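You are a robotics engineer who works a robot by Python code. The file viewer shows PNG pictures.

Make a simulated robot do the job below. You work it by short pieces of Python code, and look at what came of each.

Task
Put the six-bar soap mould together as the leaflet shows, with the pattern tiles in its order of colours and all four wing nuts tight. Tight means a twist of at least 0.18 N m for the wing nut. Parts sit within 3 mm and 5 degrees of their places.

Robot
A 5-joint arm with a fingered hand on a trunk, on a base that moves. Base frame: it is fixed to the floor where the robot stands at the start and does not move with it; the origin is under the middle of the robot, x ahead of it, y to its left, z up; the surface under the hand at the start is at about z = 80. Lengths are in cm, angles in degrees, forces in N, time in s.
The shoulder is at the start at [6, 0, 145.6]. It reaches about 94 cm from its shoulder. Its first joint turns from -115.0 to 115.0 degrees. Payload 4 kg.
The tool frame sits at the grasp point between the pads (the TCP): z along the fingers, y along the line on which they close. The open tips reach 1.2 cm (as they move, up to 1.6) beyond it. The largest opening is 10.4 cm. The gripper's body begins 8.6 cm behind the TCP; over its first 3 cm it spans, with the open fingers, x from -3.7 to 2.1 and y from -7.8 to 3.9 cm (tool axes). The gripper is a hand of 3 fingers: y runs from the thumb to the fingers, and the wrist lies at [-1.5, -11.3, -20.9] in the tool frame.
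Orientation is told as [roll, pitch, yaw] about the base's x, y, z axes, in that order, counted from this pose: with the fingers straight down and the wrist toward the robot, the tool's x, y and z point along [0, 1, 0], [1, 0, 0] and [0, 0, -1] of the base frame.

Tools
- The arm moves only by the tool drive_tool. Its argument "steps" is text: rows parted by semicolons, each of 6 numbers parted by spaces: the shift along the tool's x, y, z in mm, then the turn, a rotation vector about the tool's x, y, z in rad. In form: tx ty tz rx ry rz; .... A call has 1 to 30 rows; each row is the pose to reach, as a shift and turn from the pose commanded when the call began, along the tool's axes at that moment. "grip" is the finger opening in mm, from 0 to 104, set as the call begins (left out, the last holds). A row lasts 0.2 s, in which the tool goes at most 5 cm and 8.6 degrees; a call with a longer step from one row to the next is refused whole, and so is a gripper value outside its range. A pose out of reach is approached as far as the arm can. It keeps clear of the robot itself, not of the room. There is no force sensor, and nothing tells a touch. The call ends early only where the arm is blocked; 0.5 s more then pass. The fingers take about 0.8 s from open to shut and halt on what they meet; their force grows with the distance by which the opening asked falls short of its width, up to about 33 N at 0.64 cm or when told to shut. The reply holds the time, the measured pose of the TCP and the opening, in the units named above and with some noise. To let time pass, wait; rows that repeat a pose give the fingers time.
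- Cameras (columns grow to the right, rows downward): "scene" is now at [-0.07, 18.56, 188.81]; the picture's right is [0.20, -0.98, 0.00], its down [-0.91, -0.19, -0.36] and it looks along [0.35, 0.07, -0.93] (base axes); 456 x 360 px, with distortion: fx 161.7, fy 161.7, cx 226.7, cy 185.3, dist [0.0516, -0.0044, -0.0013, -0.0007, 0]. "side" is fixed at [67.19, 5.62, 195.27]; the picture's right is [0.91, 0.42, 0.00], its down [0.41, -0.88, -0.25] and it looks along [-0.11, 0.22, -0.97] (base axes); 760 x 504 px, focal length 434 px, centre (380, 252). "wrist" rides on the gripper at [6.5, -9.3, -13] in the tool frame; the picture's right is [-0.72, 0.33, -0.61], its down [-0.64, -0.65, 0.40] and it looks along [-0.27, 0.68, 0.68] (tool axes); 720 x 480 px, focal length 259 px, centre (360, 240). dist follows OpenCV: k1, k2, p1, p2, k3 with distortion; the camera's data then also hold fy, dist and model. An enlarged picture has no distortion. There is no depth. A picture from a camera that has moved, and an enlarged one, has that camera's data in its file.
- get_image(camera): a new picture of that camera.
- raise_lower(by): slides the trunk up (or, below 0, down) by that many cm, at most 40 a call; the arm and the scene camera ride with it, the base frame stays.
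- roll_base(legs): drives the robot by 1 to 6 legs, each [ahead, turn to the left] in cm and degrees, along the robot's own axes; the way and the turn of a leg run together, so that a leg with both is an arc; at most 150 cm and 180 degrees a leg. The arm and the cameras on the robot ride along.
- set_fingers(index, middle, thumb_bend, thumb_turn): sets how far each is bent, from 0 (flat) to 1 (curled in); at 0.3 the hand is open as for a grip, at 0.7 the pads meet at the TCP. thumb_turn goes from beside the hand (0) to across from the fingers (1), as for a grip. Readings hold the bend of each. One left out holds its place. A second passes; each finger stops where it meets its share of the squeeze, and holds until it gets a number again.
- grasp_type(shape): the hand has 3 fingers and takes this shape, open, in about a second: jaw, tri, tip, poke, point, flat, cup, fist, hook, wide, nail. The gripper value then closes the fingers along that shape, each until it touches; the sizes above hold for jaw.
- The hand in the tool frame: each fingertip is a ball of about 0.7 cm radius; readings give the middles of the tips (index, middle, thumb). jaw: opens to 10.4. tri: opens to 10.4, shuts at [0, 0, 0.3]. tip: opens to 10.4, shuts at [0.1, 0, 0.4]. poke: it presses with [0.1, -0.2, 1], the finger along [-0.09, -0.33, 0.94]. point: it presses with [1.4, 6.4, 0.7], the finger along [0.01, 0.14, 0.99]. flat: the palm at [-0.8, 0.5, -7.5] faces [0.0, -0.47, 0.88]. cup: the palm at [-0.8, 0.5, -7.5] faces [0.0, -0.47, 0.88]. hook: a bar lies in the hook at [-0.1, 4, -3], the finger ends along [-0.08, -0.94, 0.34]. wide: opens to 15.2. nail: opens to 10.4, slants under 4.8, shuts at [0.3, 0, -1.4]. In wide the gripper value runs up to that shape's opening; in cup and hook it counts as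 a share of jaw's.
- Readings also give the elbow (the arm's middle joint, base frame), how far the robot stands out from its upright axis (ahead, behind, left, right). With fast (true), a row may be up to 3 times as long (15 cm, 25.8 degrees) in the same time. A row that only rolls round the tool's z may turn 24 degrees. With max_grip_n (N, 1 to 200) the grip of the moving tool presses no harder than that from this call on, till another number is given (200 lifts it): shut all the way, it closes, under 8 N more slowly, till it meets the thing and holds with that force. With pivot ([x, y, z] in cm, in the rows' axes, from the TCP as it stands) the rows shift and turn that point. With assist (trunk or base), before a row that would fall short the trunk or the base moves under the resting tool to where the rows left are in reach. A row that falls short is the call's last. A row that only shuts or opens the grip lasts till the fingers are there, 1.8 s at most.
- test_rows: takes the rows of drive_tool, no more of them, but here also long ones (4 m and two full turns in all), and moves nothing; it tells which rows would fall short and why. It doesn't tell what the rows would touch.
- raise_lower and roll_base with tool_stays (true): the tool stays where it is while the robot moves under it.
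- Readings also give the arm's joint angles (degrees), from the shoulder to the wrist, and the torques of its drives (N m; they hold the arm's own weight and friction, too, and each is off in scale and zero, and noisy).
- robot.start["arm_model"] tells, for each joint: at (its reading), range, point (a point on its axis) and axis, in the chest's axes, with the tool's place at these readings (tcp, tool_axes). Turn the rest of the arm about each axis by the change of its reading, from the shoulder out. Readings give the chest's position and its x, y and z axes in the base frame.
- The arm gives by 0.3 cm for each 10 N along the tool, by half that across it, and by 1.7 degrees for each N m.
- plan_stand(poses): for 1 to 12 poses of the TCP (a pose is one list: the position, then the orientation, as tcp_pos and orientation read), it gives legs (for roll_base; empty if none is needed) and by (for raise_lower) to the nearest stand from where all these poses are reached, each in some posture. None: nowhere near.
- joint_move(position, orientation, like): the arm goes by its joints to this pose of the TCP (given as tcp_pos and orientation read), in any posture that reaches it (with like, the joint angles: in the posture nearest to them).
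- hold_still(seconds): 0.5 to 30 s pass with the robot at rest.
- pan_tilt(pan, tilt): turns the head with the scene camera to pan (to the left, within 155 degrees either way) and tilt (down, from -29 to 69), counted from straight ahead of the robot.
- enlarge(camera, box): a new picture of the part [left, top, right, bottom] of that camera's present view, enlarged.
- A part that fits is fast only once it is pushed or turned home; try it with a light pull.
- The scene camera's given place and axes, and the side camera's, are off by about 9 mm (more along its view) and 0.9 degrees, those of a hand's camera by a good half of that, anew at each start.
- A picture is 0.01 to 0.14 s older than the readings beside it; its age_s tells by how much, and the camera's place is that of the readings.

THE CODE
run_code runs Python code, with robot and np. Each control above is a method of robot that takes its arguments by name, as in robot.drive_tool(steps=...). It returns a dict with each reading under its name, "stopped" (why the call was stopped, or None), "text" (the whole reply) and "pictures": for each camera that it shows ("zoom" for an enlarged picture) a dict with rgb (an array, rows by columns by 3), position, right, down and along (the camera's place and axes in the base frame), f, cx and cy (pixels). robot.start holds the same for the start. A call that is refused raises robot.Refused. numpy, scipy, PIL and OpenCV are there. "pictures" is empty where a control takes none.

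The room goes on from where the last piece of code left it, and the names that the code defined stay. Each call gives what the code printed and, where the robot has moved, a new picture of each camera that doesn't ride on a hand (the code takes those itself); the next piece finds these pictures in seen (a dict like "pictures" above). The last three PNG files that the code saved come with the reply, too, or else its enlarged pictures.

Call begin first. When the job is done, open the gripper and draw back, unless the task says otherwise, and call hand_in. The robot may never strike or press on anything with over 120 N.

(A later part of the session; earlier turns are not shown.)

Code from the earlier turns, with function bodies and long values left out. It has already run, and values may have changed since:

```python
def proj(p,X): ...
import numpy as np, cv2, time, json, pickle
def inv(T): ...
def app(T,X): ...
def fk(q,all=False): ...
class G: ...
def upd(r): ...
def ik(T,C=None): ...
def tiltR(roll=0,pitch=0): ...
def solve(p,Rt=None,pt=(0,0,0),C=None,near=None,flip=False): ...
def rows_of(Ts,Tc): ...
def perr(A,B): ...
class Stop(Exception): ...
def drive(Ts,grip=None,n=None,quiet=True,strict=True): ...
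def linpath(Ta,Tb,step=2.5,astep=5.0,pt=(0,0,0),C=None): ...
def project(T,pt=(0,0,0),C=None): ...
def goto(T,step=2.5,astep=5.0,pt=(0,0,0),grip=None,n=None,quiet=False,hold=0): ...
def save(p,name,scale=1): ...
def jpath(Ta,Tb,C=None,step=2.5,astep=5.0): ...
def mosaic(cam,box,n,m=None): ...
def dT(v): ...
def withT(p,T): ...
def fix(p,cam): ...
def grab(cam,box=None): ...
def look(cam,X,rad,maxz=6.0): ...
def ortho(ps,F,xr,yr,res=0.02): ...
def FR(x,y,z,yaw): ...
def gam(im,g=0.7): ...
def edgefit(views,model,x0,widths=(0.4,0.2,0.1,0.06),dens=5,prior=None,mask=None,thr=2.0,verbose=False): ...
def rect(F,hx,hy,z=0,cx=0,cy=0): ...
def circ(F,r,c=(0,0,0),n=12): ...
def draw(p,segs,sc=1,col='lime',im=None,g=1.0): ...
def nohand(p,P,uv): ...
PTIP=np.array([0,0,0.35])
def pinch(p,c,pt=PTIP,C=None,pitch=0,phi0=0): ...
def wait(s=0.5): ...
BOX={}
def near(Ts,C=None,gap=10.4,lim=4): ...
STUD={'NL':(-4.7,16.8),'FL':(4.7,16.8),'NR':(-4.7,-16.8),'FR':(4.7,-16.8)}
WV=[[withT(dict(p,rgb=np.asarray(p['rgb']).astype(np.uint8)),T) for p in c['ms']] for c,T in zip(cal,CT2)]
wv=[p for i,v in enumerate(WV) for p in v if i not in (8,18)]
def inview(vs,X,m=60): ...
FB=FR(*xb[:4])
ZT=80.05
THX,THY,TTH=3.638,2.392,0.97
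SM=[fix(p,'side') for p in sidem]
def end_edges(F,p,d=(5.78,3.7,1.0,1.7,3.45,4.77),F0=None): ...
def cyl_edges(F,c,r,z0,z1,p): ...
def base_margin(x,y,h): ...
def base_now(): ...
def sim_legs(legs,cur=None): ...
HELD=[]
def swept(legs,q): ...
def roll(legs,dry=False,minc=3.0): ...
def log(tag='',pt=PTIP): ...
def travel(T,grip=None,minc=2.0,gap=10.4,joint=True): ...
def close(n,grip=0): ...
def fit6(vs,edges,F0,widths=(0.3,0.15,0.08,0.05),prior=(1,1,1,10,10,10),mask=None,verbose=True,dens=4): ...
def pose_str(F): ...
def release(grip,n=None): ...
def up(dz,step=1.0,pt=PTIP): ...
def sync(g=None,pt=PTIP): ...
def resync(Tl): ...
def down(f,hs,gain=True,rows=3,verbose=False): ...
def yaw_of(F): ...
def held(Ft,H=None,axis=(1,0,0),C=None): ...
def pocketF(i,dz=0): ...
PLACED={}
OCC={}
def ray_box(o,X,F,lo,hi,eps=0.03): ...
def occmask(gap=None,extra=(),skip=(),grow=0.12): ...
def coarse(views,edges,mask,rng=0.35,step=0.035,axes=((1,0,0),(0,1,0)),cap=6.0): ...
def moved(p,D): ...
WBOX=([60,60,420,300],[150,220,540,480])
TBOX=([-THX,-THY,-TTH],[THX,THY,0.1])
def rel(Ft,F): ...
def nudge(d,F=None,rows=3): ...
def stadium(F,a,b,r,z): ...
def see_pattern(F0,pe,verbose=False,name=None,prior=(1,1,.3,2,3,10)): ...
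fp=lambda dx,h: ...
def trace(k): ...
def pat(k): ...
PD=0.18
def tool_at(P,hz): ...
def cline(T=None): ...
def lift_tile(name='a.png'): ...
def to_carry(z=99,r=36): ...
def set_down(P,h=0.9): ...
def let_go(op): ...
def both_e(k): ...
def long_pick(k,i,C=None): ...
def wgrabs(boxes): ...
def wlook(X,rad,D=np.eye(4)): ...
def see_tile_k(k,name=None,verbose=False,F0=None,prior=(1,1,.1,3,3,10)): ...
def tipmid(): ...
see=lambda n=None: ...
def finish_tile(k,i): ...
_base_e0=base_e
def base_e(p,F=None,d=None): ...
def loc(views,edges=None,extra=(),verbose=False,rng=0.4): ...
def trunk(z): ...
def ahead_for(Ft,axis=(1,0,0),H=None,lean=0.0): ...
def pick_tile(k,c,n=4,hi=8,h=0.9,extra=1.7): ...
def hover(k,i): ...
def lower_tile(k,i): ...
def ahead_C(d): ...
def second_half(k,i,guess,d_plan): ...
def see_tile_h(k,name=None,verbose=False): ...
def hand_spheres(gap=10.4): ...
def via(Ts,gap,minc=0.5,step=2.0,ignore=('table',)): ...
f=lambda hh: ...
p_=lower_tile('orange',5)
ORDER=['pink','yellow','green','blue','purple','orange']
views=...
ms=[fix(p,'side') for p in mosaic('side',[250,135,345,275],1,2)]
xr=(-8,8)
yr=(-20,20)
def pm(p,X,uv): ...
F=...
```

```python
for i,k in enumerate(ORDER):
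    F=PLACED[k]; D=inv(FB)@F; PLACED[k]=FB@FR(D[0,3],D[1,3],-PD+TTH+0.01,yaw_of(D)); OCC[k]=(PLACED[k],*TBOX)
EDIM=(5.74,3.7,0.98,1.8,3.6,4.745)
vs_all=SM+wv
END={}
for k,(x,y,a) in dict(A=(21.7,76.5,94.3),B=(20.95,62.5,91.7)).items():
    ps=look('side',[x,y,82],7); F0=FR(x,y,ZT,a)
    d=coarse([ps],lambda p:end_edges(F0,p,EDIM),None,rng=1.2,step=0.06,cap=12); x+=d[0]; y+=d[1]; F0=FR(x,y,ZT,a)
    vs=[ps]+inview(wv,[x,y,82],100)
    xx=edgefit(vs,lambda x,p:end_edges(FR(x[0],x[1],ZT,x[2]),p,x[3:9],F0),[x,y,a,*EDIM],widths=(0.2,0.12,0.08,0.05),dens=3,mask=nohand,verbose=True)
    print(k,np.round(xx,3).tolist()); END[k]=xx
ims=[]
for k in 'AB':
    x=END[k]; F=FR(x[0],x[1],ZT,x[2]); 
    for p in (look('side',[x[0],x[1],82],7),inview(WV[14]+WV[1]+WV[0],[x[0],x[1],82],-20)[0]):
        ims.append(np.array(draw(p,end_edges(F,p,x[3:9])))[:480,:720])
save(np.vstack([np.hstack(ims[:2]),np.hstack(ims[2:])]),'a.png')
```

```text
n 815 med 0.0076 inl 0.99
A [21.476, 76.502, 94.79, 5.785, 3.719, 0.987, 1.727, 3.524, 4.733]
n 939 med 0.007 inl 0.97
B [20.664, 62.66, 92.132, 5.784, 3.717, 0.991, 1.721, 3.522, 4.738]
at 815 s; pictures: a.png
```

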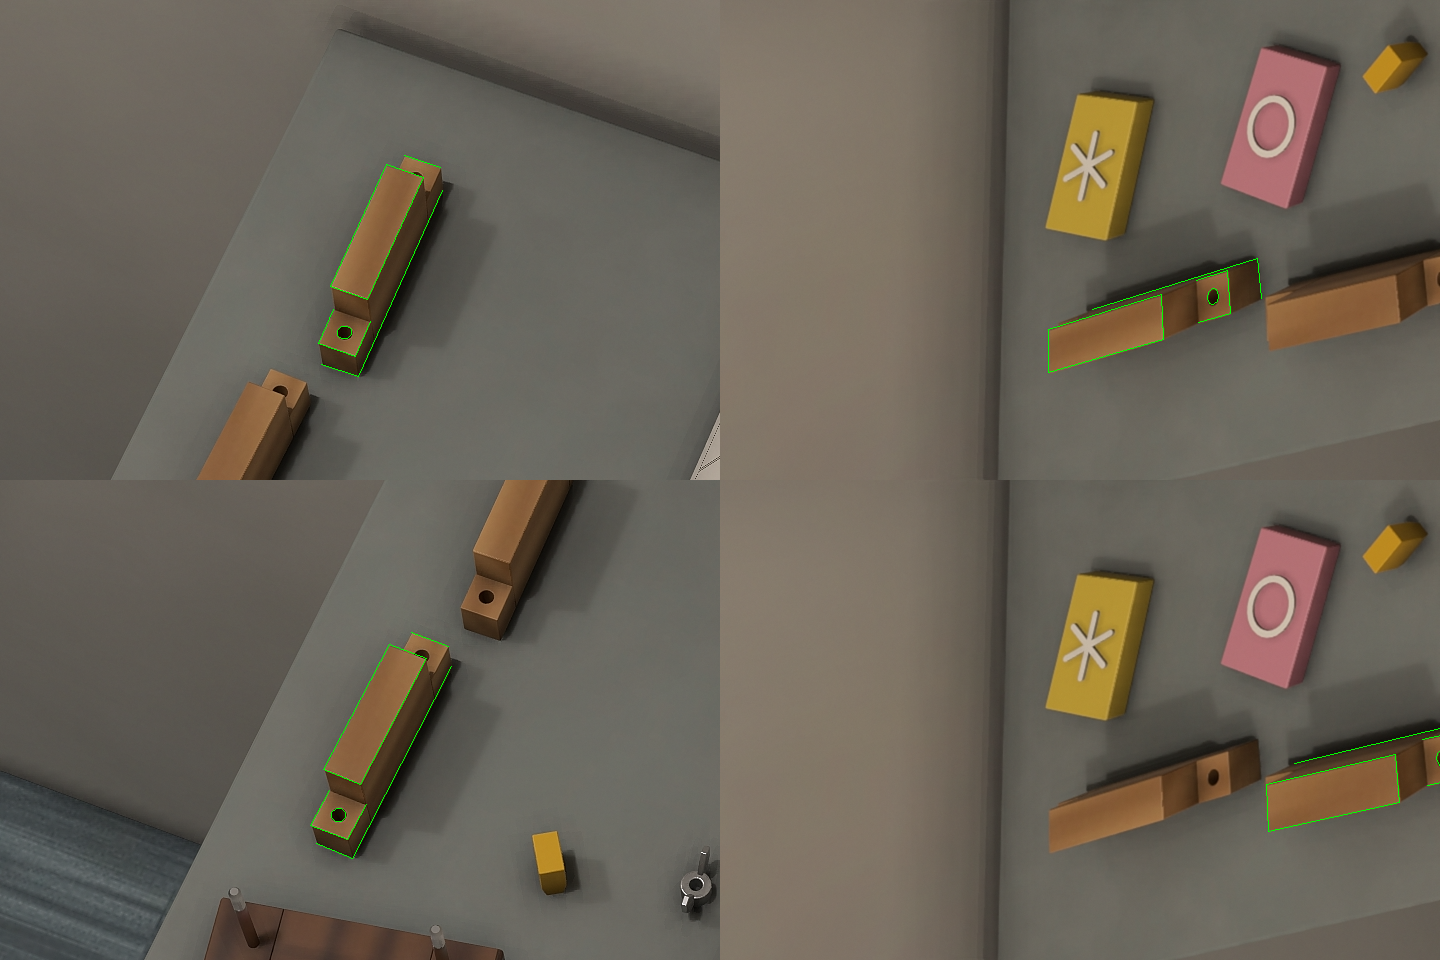

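```python
lib13=r'''
class Part:
    def __init__(s,edges,boxes): s.E=np.array(edges,float); s.B=[(np.array(a,float),np.array(b,float)) for a,b in boxes]
    def edges(s,F,p=None,F0=None): return list(app(F,s.E.reshape(-1,3)).reshape(-1,2,3))
    def occ(s,F): return [(F,a,b) for a,b in s.B]
    def mask(s,F,m=None):
        def f(p,X,uv):
            ok=np.ones(len(X),bool) if m is None else m(p,X,uv)
            for a,b in s.B: ok&=~ray_box(p['position'],X,F,a+0.02,b-0.02,eps=0.05)
            return ok
        return f
    def vis(s,F,p,m=None):
        out=[]; mk=s.mask(F,m)
        for A,B in s.edges(F):
            n=max(1,int(np.linalg.norm(B-A)*3)); t=np.linspace(0,1,n+1); P=A+(B-A)*t[:,None]; M=(P[1:]+P[:-1])/2
            if ((P-p['position'])@p['along']).min()<2: continue
            ok=mk(p,M,proj(p,M)); out+=[(P[i],P[i+1]) for i in range(n) if ok[i]]
        return out
def prism(prof,w,axis):
    """edges of a profile (u,z) pushed by +-w across"""
    mk=(lambda u,v,z:(u,v,z)) if axis==0 else (lambda u,v,z:(v,u,z)); E=[]
    for i,(u,z) in enumerate(prof):
        u2,z2=prof[(i+1)%len(prof)]
        E+=[(mk(u,-w,z),mk(u2,-w,z2)),(mk(u,w,z),mk(u2,w,z2)),(mk(u,-w,z),mk(u,w,z))]
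    return E
EL,EU,EW,EH1,EH2,EHX=5.785,3.72,0.99,1.79,3.58,4.74
ENDP=Part(prism([(-EL,0),(EL,0),(EL,EH1),(EU,EH1),(EU,EH2),(-EU,EH2),(-EU,EH1),(-EL,EH1)],EW,0)+circ(np.eye(4),0.37,(EHX,0,EH1),8)+circ(np.eye(4),0.37,(-EHX,0,EH1),8),
          [([-EL,-EW,0],[EL,EW,EH1]),([-EU,-EW,0],[EU,EW,EH2])])
def fit_part(part,vs,F0,m=None,prior=(1,1,1,10,10,10),widths=(0.15,0.1,0.06),rng=0.5,axes=None,verbose=False,dens=4,thr=1.5):
    F0=F0.copy()
    if rng: F0[:3,3]+=coarse(vs,lambda p:part.edges(F0),part.mask(F0,m),rng=rng,step=0.04,cap=6,axes=axes if axes is not None else ((1,0,0),(0,1,0)))
    Sv={id(p):app(inv(F0),np.array(part.vis(F0,p,m)).reshape(-1,3)) for p in vs}
    vs=[p for p in vs if len(Sv[id(p)])]
    x=edgefit(vs,lambda x,p: app(F0@dT(x),Sv[id(p)]).reshape(-1,2,3),np.zeros(6),widths=widths,dens=dens,prior=prior,verbose=verbose,thr=thr)
    return F0@dT(x)
def show(part,F,vs,name,m=None,stat=None,sc=1):
    ims=[]
    for p in vs:
        im=draw(p,part.vis(F,p,m),sc,g=0.7)
        if stat is not None: draw(p,stat(p),sc,col='cyan',im=im)
        ims.append(np.array(im)[:int(480*sc)])
    save(np.hstack(ims),name)
'''
exec(lib13)
for k in 'AB': BOX['end'+k]=(FR(END[k][0],END[k][1],ZT,END[k][2]),[-5.8,-1,0],[5.8,1,3.6])
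travel(solve([31,22,100])); 
roll([[0,-48],[9,0],[0,48],[-17,0]])
for k in 'BA':
    x=END[k]; T=pinch([x[0],x[1],ZT+2.9],x[2]); b=BOX.pop('end'+k); print(k,G.phi,ik(T),near([T],gap=8.8)); BOX['end'+k]=b
```

```text
legs [[0, -48], [9, 0], [0, 48], [-17, 0]] base margins {'right': np.float64(4.1), 'left': np.float64(37.0), 'table': np.float64(2.9), 't2': np.float64(19.1), 'leg': np.float64(4.6)} q1 87 arm {}
base [ 1.66  0.02 96.6 ]
tcp [38.38 13.89 99.84] ori [0.  0.1 9.3] err [0. 0. 0.] [-0.  0. -0.] gap 9.74 q [ 87.   46.8 140.4 -44.1   0. ] cz 135.96
B -16.62662250607445 [ 25.01  82.26  81.8  -24.13 -26.4 ] {'endA': 1.9, 'table': 2.1}
A -16.450258099038347 [ 22.16 102.23  30.58   7.19 -26.15] {'endB': 2.1, 'table': 2.1}
at 825 s; pictures: scene, side
```

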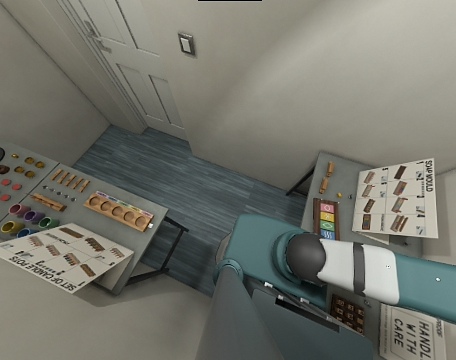

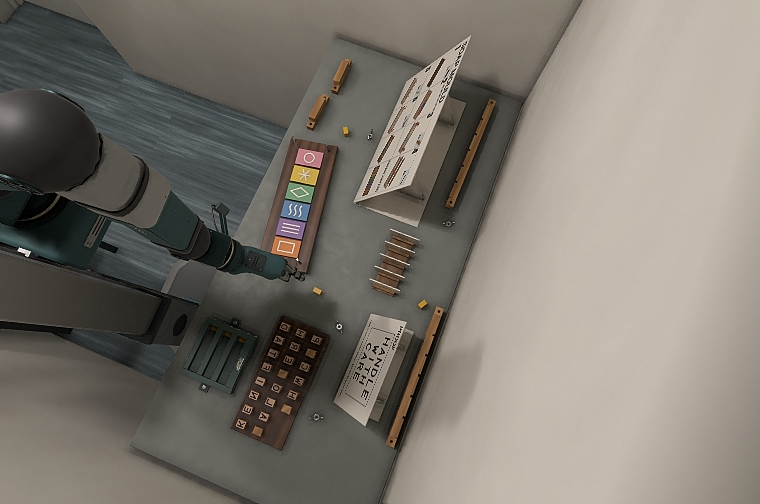

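```python
def see_part(part,name=None,stat=None,prior=(0.002,1,1,3,0.3,10),rad=6.5,useloc=True,verbose=False,rng=0.4,ctr=(0,0,1.8),side=True,pin=True):
    vs=wgrabs(WBOX) if useloc else wgrabs([WBOX[0]]); F0=G.Tp@G.H
    D=loc(vs,edges=stat,extra=part.occ(F0),verbose=verbose) if useloc else np.eye(4); G.Tv=D@G.Tp; F0=D@F0
    X=app(F0,ctr); ws=[wlook(X,rad,D),look('side',X,rad)]; m=occmask()
    F=fit_part(part,ws[:1],F0,m,prior=prior,rng=rng,axes=(F0[:3,1],F0[:3,2]),verbose=verbose)
    G.los=0
    if side:
        los=X-ws[0]['position']; los/=np.linalg.norm(los); S=np.array(part.vis(F,ws[1],m))
        if len(S)>3:
            s=edgefit(ws[1:],lambda x,p:S+los*x[0],[0.0],widths=(0.2,0.12,0.08),dens=6,prior=[0.05],verbose=verbose)[0]; F[:3,3]+=los*s; G.los=s
    G.H=inv(G.Tv)@F; G.ws=ws
    if name: show(part,F,ws,name,m,stat=(lambda p:[s for k,c in STUD.items() for s in cyl_edges(FB,c,0.295,0.3,4.85,p)]) if useloc else None)
    return F
def pick_end(k,h=2.95):
    x=END[k]; BOX.pop('end'+k,None); F0=FR(x[0],x[1],ZT-0.04,x[2])
    f=lambda hh: pinch([x[0],x[1],ZT+hh],x[2])
    travel(f(11),grip=90,gap=9); sync()
    down(f,[8,6,4.8,3.8]); down(f,[3.2,h],gain=False); log('at')
    G.H=inv(G.T)@F0; F=see_part(ENDP,useloc=False,prior=(1,1,0.002,0.05,0.05,10),side=False); print('pre',pose_str(G.H))
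    close(6); log('closed'); G.H[1,3]=tipmid()+(G.H[1,3]-app(G.H,[0,0,h])[1])
    up(1.5,0.5)
    F=see_part(ENDP,'a.png',useloc=False,verbose=True); print(pose_str(F),'H',pose_str(G.H),G.los)
pick_end('B')
```

```text
at pt [20.59 62.65 83.03] err [-0.07 -0.01  0.03] [ 0.11 -0.15  0.07] gap 9.41 tq [ -1.45 -15.83  -3.25  -0.51   0.09] tips [ 0.04  4.82  0.46 -0.89 -0.46 -4.97 -0.06 -5.29  0.34]
pre pos [0.78 0.   3.4 ] rpy [-163.3   -0.1   90.2]
closed pt [20.59 62.65 83.08] err [-0.07 -0.02  0.08] [ 0.21 -0.15  0.07] gap 7.89 tq [ -1.62 -15.25  -3.48  -0.43   0.02] tips [ 0.06  5.14  0.43 -0.97 -0.36 -5.57  0.01 -3.72  0.29]
n 99 med 0.027 inl 0.76
n 95 med 0.0366 inl 0.68
pos [20.68 63.26 81.73] rpy [-2.6 -0.1 92.4] H pos [0.82 0.74 3.11] rpy [-165.9   -0.2   89.9] 0.05200108528190192
at 840 s; pictures: scene, side, a.png
```

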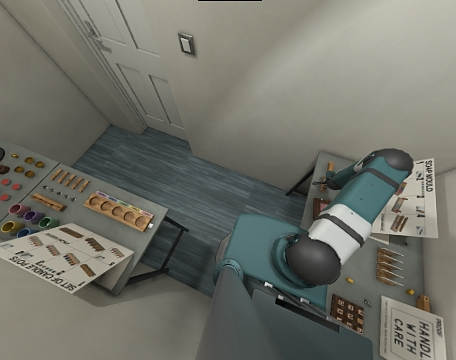

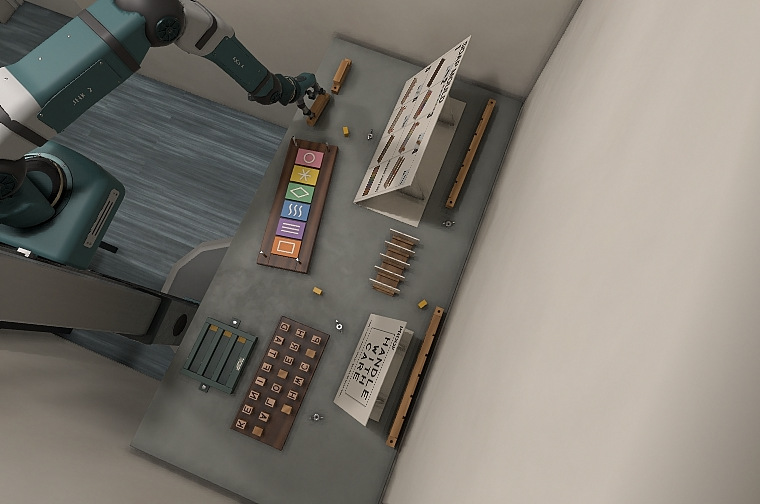

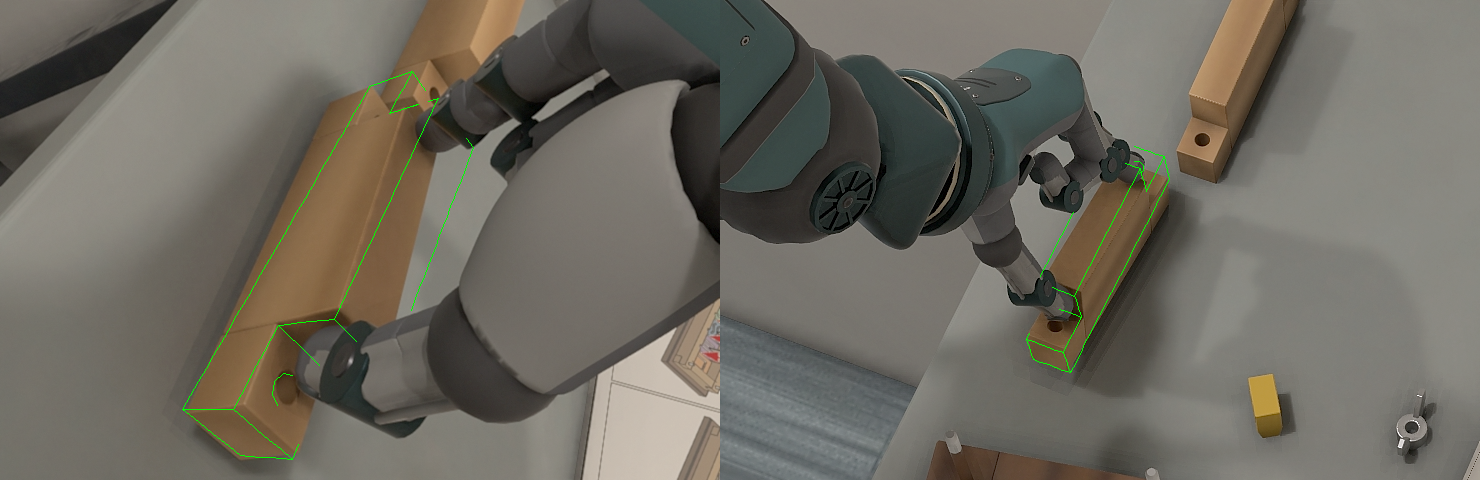

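```python
log('now')
x=END['B']; f=lambda hh: pinch([x[0],x[1],ZT+hh],x[2])
down(f,[4.0,3.6,3.3,3.1],gain=False,verbose=True)
release(96); log('open'); up(3,1)
ps=look('side',[x[0],x[1],82],7); pw=look('wrist',[x[0],x[1],82],7)
F0=FR(x[0],x[1]+0.5,ZT-0.04,x[2]); m=occmask()
F=fit_part(ENDP,[ps],F0,m,prior=(1,1,.001,.01,.01,10),rng=1.0,verbose=True); print(pose_str(F))
show(ENDP,F,[pw,ps],'a.png',m); END['B'][:3]=[F[0,3],F[1,3],yaw_of(F)]
```

```text
now pt [20.63 62.52 84.65] err [-0.03 -0.14  0.15] [ 0.41 -0.14  0.17] gap 7.55 tq [ -1.58 -14.67  -2.67  -0.25   0.19] tips [-0.05  4.72  0.47 -0.94 -0.3  -5.75 -0.05 -3.14  0.36]
4.0 pt [20.48 62.62 84.19] err [-0.18 -0.04  0.14] [ 0.51 -0.25  0.17] gap 6.72 tq [ -0.97 -12.96  -2.4   -0.03  -0.03] tips [-0.11  4.31  0.54 -0.94 -0.3  -5.75 -0.02 -2.82  0.18]
3.6 pt [20.58 62.62 84.13] err [-0.08 -0.04  0.48] [ 0.3  -0.05  0.17] gap 6.26 tq [  0.03 -10.65  -1.72   0.35  -0.01] tips [-0.1   4.18  0.55 -0.9  -0.32 -5.77 -0.01 -2.68  0.27]
3.3 pt [20.6  62.62 84.11] err [-0.06 -0.04  0.76] [ 0.4  -0.01  0.07] gap 6.27 tq [-0.03 -9.27 -1.22  0.52 -0.06] tips [-0.1   4.18  0.55 -0.86 -0.33 -5.55 -0.01 -2.68  0.27]
3.1 pt [20.57 62.53 84.07] err [-0.09 -0.13  0.92] [ 0.4  -0.1   0.07] gap 6.28 tq [ 0.37 -7.23 -0.55  0.94 -0.09] tips [-0.1   4.18  0.55 -0.86 -0.33 -5.55 -0.11 -2.69  0.25]
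open pt [20.5  62.46 83.14] err [-0.16 -0.2  -0.01] [ 0.1  -0.01  0.17] gap 9.45 tq [ -1.95 -15.63  -2.96  -0.44   0.17] tips [ 0.1   5.27  0.37 -0.86 -0.4  -4.71 -0.08 -5.64  0.2 ]
n 314 med 0.0107 inl 0.91
pos [20.51 63.1  80.01] rpy [ 0.  0. 92.]
at 846 s; pictures: scene, side, a.png
```

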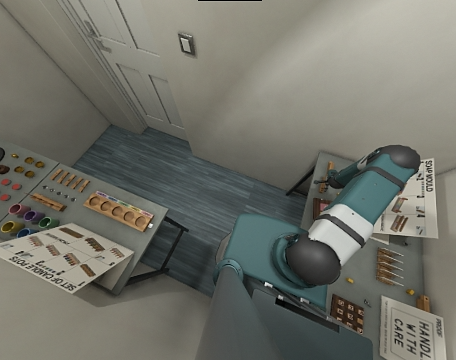

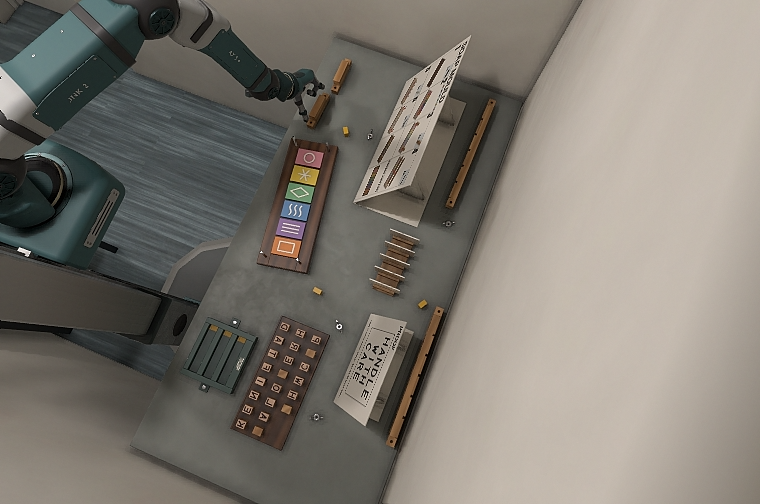

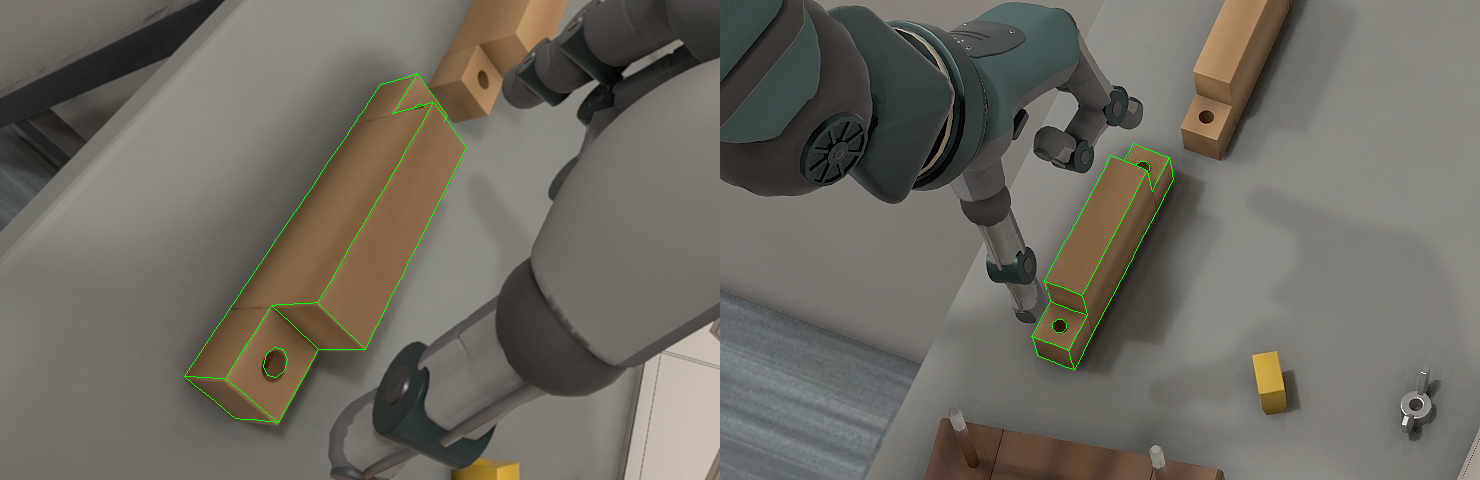

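```python
x=END['B']; f=lambda hh: pinch([x[0],x[1],ZT+hh],x[2])
drive([G.Tc],grip=90); wait(); log('open90')
for h in (5,4.2,3.7,3.3,3.05,2.9):
    down(f,[h],gain=h>3.5); log(h)
    if abs(G.r['fingertips'][0][1]-5.22)>0.25: break
for i in range(3): wait(); log('hold')
ps=look('side',app(G.T,[0,4.5,0]),3); pw=look('wrist',app(G.T,[0,4.5,0]),2.5)
save(np.hstack([gam(pw['rgb']),gam(ps['rgb'])[:480]]),'a.png')
```

```text
open90 pt [20.37 62.58 86.21] err [-0.29 -0.08  0.06] [ 0.   -0.01  0.15] gap 9.1 tq [ -1.73 -14.94  -3.2   -0.46   0.13] tips [ 0.03  5.18  0.37 -0.86 -0.4  -4.71 -0.01 -5.3   0.35]
5 pt [20.35 62.87 85.04] err [-0.12 -0.17 -0.  ] [-0.08  0.08 -0.06] gap 9.1 tq [ -1.7  -16.07  -3.05  -0.51   0.15] tips [ 0.03  5.18  0.37 -0.86 -0.4  -4.71 -0.01 -5.3   0.35]
4.2 pt [20.37 62.89 84.24] err [-0.11 -0.16 -0.  ] [-0.08  0.08 -0.06] gap 9.1 tq [ -1.42 -15.61  -3.09  -0.51   0.13] tips [ 0.03  5.18  0.37 -0.86 -0.4  -4.71 -0.01 -5.3   0.35]
3.7 pt [20.4  62.88 83.82] err [-0.09 -0.16  0.06] [-0.08  0.08 -0.06] gap 9.1 tq [ -1.65 -15.72  -2.58  -0.47   0.06] tips [ 0.03  5.18  0.37 -0.86 -0.4  -4.71 -0.01 -5.3   0.35]
3.3 pt [20.41 63.01 83.48] err [-0.1  -0.09  0.13] [ 0.11 -0.18  0.12] gap 9.1 tq [ -1.76 -15.12  -3.62  -0.41   0.08] tips [ 0.03  5.18  0.37 -0.86 -0.4  -4.71 -0.01 -5.3   0.35]
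3.05 pt [20.5  63.15 83.23] err [-0.01  0.05  0.13] [ 0.11 -0.19  0.12] gap 9.1 tq [ -1.54 -15.93  -2.75  -0.52   0.1 ] tips [ 0.03  5.18  0.37 -0.86 -0.4  -4.71 -0.01 -5.3   0.35]
2.9 pt [20.54 63.1  83.04] err [0.03 0.   0.09] [ 0.11 -0.19  0.12] gap 9.1 tq [ -1.25 -15.51  -3.42  -0.52   0.1 ] tips [ 0.03  5.18  0.37 -0.86 -0.4  -4.71 -0.01 -5.3   0.35]
hold pt [20.54 63.1  83.05] err [0.03 0.   0.1 ] [ 0.11 -0.19  0.12] gap 9.1 tq [ -1.69 -15.76  -3.32  -0.51   0.1 ] tips [ 0.03  5.18  0.37 -0.86 -0.4  -4.71 -0.01 -5.3   0.35]
hold pt [20.54 63.1  83.05] err [0.03 0.   0.1 ] [ 0.11 -0.19  0.12] gap 9.1 tq [ -1.83 -15.38  -3.6   -0.46   0.04] tips [ 0.03  5.18  0.37 -0.86 -0.4  -4.71 -0.01 -5.3   0.35]
hold pt [20.54 63.1  83.05] err [0.03 0.   0.1 ] [ 0.11 -0.19  0.12] gap 9.1 tq [ -1.25 -15.92  -2.91  -0.47   0.11] tips [ 0.03  5.18  0.37 -0.86 -0.4  -4.71 -0.01 -5.3   0.35]
at 853 s; pictures: scene, side, a.png
```

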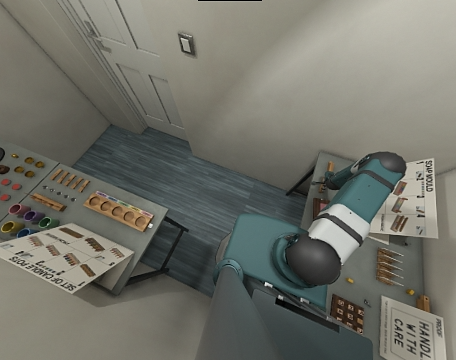

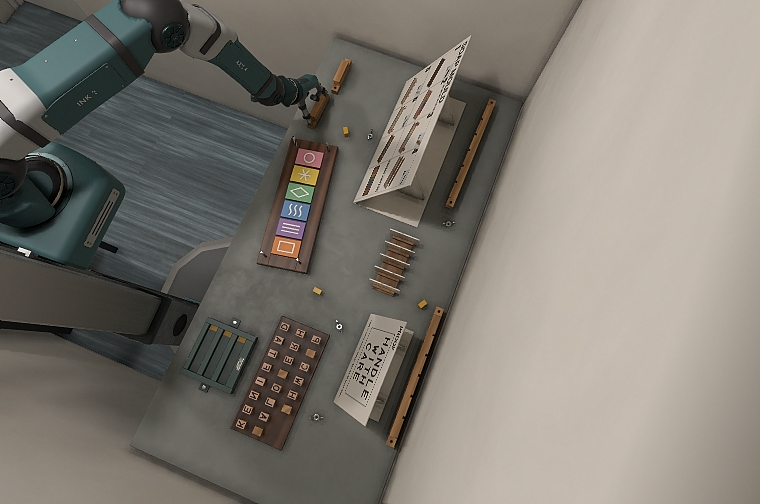

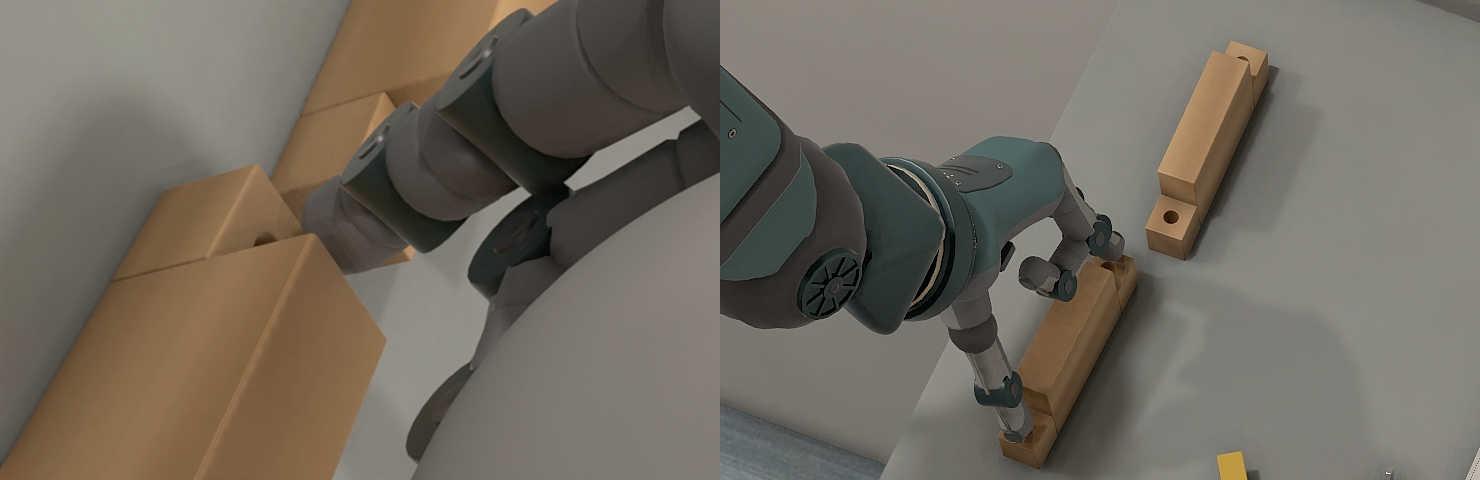

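```python
down(f,[2.75],gain=False); log('2.75')
F0=FR(x[0],x[1],ZT-0.04,x[2]); G.H=inv(G.T)@F0
close(4); log('closed'); wait(); log('hold')
hz=app(inv(F0),app(G.T,PTIP))[2]; print(hz)
G.H[1,3]+=tipmid()-app(G.H,[0,0,hz])[1]
for i in range(3): up(0.4,0.4); log(i)
F=see_part(ENDP,'a.png',useloc=False,verbose=True); print(pose_str(F),'H',pose_str(G.H),G.los)
```

```text
2.75 pt [20.54 63.14 83.03] err [0.03 0.04 0.23] [ 0.11 -0.19  0.12] gap 9.1 tq [ -1.23 -16.    -3.39  -0.44   0.1 ] tips [ 0.03  5.18  0.37 -0.86 -0.4  -4.71 -0.01 -5.3   0.35]
closed pt [20.55 63.15 83.02] err [0.04 0.05 0.22] [ 0.11 -0.19  0.12] gap 7.04 tq [ -1.23 -15.65  -3.    -0.57   0.05] tips [ 0.02  4.3   0.24 -0.94 -0.39 -5.51  0.02 -4.3   0.33]
hold pt [20.55 63.15 83.02] err [0.04 0.05 0.22] [ 0.11 -0.19  0.12] gap 7.04 tq [ -1.52 -15.46  -3.36  -0.54   0.08] tips [ 0.02  4.3   0.24 -0.94 -0.39 -5.51  0.02 -4.3   0.33]
3.0142406203024166
0 pt [20.51 63.12 83.21] err [-0.    0.02  0.01] [ 0.21 -0.18  0.12] gap 7.04 tq [ -1.07 -16.09  -3.25  -0.45   0.1 ] tips [ 0.02  4.3   0.24 -0.94 -0.39 -5.51  0.02 -4.3   0.33]
1 pt [20.56 63.13 83.51] err [ 0.05  0.03 -0.09] [ 0.11 -0.19  0.12] gap 7.04 tq [ -1.48 -16.45  -3.3   -0.45   0.14] tips [ 0.02  4.3   0.24 -0.94 -0.39 -5.51  0.02 -4.3   0.33]
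2 pt [20.48 63.09 83.84] err [-0.03 -0.01 -0.16] [ 0.11 -0.19  0.12] gap 7.04 tq [ -1.73 -16.14  -3.4   -0.48   0.09] tips [ 0.02  4.3   0.24 -0.94 -0.39 -5.51  0.02 -4.3   0.33]
n 236 med 0.0051 inl 0.94
n 225 med 0.0212 inl 0.81
pos [20.42 63.13 81.04] rpy [-0.6  0.1 91.8] H pos [ 0.82 -0.04  3.08] rpy [-164.2   -0.3   90.3] -0.06055108138710498
at 859 s; pictures: scene, side, a.png
```

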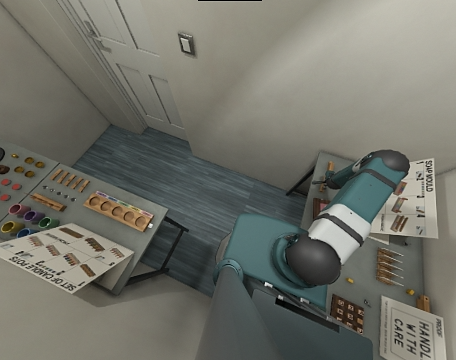

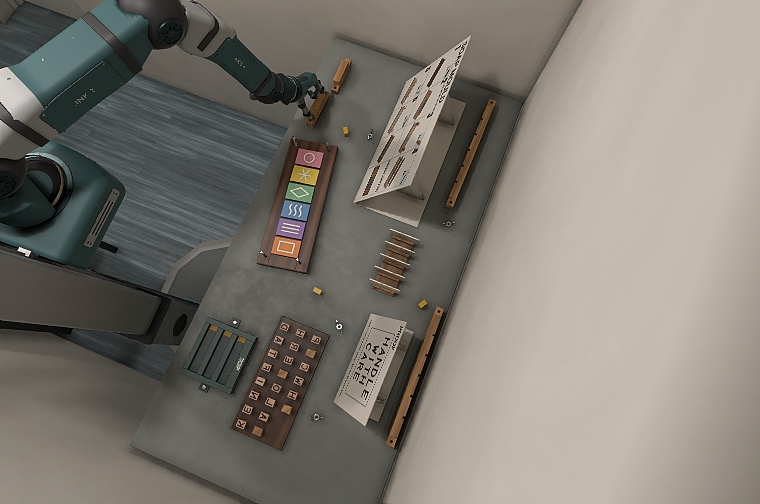

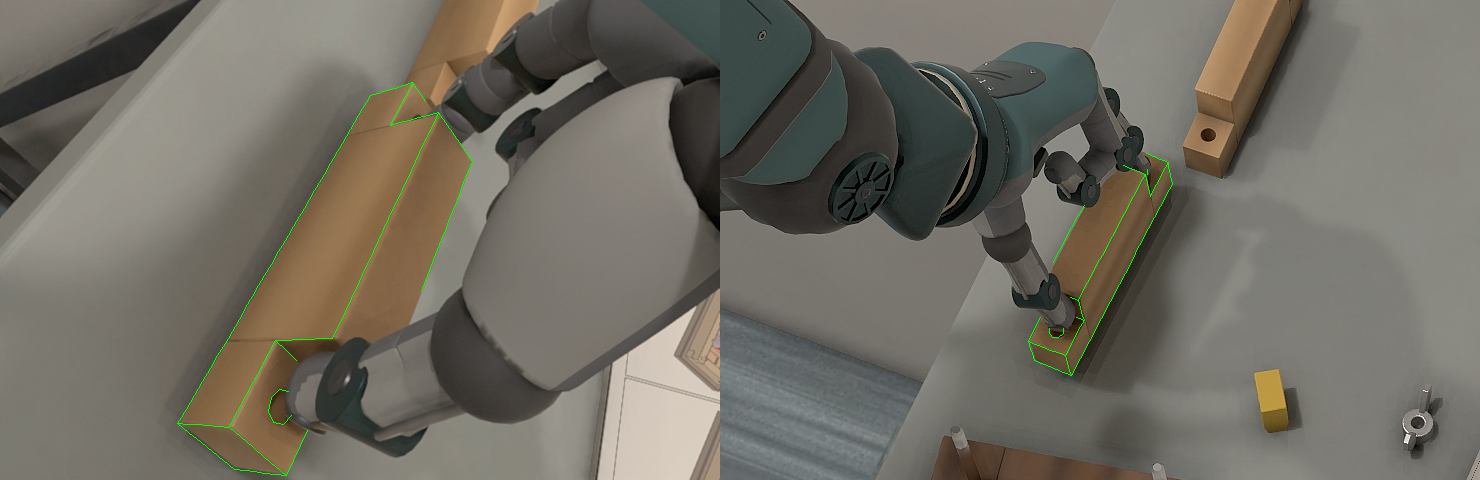

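```python
def endF(s,dz=0): return FB@FR(0.015,s*16.74,dz,0)
HELD[:]=[(app(G.H,[u,0,z]),1.4) for u in (-4.8,-2.4,0,2.4,4.8) for z in (1.0,)]
up(9,1.5); to_carry(97,40)
d=ahead_for(endF(1,5)); print(d); C=ahead_C(d); T=held(endF(1,5),C=C); print(ik(T,C),near([T],C=C,gap=7.2))
roll([[d,0]])
T=held(endF(1,8.5)); print('lean',G.lean,ik(T)); 
Ts=linpath(G.Tc,T,2,3,pt=PTIP); print(near(Ts,gap=7.2)); print(robot.test_rows(steps=rows_of(Ts[-29:]+[held(endF(1,2.5))],G.Tc))['text'])
```

```text
48.25302683353763
[101.84  72.75 140.5  -73.27 -25.06] {'studNL': -0.7, 'studFL': -0.7, 'tiles': 3.6}
legs [[48.3, 0.0]] base margins {'right': np.float64(4.3), 'left': np.float64(5.6), 'table': np.float64(1.4), 't2': np.float64(25.7), 'leg': np.float64(4.6)} q1 -50 arm {'left': 7.4}
base [-3.81 48.31 96.6 ]
tcp [-37.23  75.72  97.  ] ori [-16.4   0.  167.3] err [0. 0. 0.] [-0.  0. -0.] gap 7.04 q [-50.1  53.6 135.9 -49.3 -26. ] cz 136.09
lean 0.313655206821808 [101.88  66.01 145.4  -71.31 -24.59]
{'left': -3.8, 'studNL': 2.8, 'studFL': 2.8}
would fall short: row 1, 2, 3, 4, 5, 6, 7, 8, 9, 10, 11, 12, 13, 14, 15, 16, 17, 18, 19, 20, 21, 22, 23, 24, 25, 26, 27, 28, 29, 30 (row 1: the arm can't take that pose from this posture; short by 30.8 cm and 143.0 degrees; another posture of the arm reaches the last pose; with assist the robot looks for a place from which the rows are in reach)
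fingertips at the last pose, as now bent (base frame): [[29.3, 52.3, 87.6], [24.6, 51.9, 93.5], [21.0, 50.2, 87.7]]
at 872 s; pictures: scene, side
```

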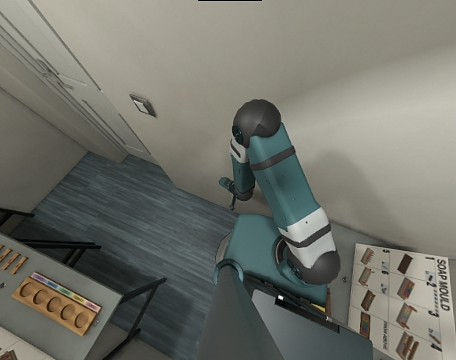

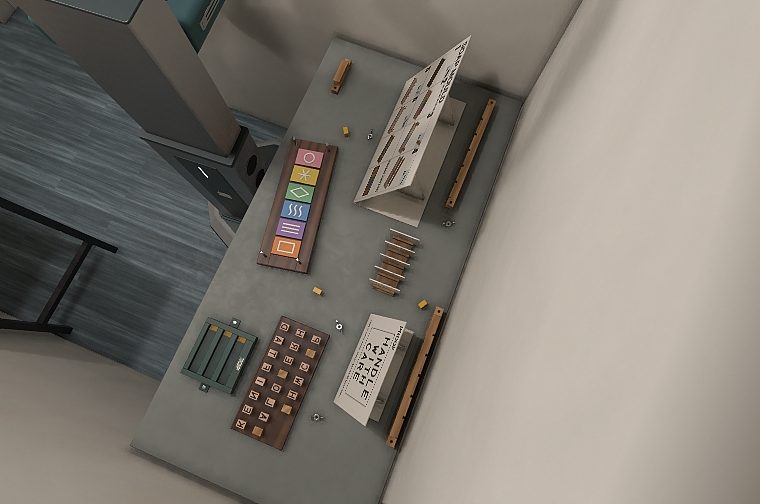

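```python
def swing(q1,minc=3.0):
    q=ik(project(G.Tc)); q[0]=q1; Ts=jpath(project(G.Tc),G.C@fk(q),step=3.0,astep=6); nr=near(Ts,gap=G.r['finger_gap'],lim=minc)
    if nr: raise Stop('swing too tight %s'%nr)
    drive(Ts)
def roll(legs,minc=3.0,q1=None):
    legs=[l for l in legs if abs(l[0])>0.2 or abs(l[1])>0.2]
    if not legs: return
    ms=[base_margin(*p) for p in sim_legs(legs)]; m={k:round(float(min(x[k] for x in ms)),1) for k in ms[0]}
    q=ik(project(G.Tc))
    if q1 is not None: q[0]=q1
    w=swept(legs,q); print('legs',np.round(legs,1).tolist(),'margins',m,'q1',round(q[0]),'arm',{k:v for k,v in w.items() if v<8})
    if min(m.values())<0.5 or min(w.values())<minc: raise Stop('base path too tight')
    if q1 is not None: swing(q1)
    Tl=inv(G.C)@G.Tc
    r=upd(robot.roll_base(legs=[[round(float(a),2),round(float(b),2)] for a,b in legs]))
    wait(0.5); resync(Tl); print('base',base_now())
    if r['stopped']: print(r['text']); raise Stop(r['stopped'])
roll([[-30,0]]); trunk(145); swing(92)
d=ahead_for(endF(1,5)); roll([[d,0]])
T=held(endF(1,8.5)); print('lean',G.lean,ik(T)); 
Ts=linpath(G.Tc,T,2,3,pt=PTIP); print(near(Ts,gap=7.2)); print(robot.test_rows(steps=rows_of(Ts[-29:]+[held(endF(1,2.5))],G.Tc))['text'])
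```

```text
legs [[-30, 0]] margins {'right': 22.9, 'left': 5.2, 'table': 2.4, 't2': 26.2, 'leg': 6.8} q1 -50 arm {'left': 7.3}
base [ 0.1  18.67 96.9 ]
legs [[29.8, 0.0]] margins {'right': 23.0, 'left': 5.4, 'table': 1.8, 't2': 26.7, 'leg': 6.8} q1 92 arm {}
base [-3.58 48.33 96.7 ]
lean -0.31937857690159904 [102.4   82.55 131.96 -74.64 -25.54]
{'studNL': 2.8, 'studFL': 2.8}
every row is in reach
fingertips at the last pose, as now bent (base frame): [[29.2, 52.3, 87.3], [24.5, 51.9, 93.2], [20.9, 50.2, 87.4]]
at 888 s; pictures: scene, side
```

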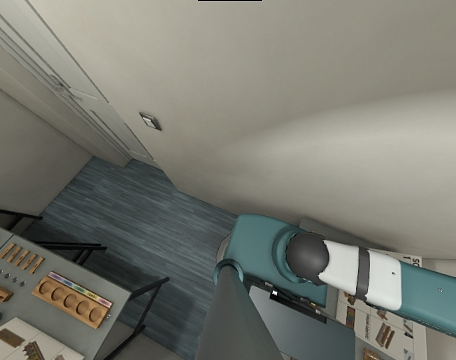

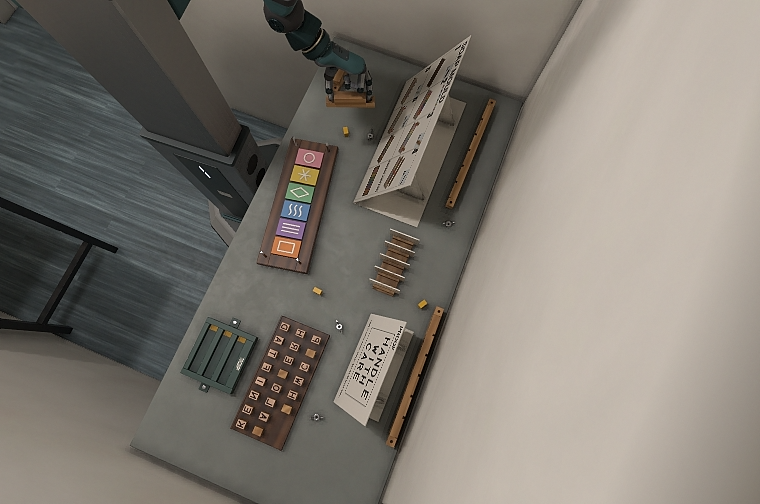

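```python
drive(Ts+[Ts[-1]]); sync()
for dz in (7.5,6.7,6.0):
    goto(held(endF(1,dz)),pt=PTIP,step=1,quiet=True,hold=2); sync()
log()
F=see_part(ENDP,'a.png',verbose=True); print(*rel(endF(1),F),pose_str(G.H),G.los,perr(G.Tp,G.Tv))
p=moved(withT(grab('wrist',[60,120,540,480]),G.Tcam),G.Tv@inv(G.Tp)); draw(p,base_e(p),2,col='cyan',g=0.7).save('b.png')
```

```text
pt [24.98 51.19 90.88] err [-0.06  0.05 -0.02] [0.18 0.08 0.02] gap 7.01 tq [ -1.38 -10.51   1.06  -0.51   0.1 ] tips [ 0.07  4.21  0.38 -0.94 -0.39 -5.51  0.02 -4.3   0.33]
n 564 med 0.0194 inl 0.81
n 227 med 0.0104 inl 0.93
n 218 med 0.0401 inl 0.74
[0.05 0.09 6.02] [ 0.08  0.24 -0.2 ] pos [0.76 0.03 3.17] rpy [-163.9   -0.8   90.3] 0.1289724707597382 (array([0.  , 0.05, 0.07]), array([-0.05, -0.17,  0.14]))
at 894 s; pictures: scene, side, a.png, b.png
```

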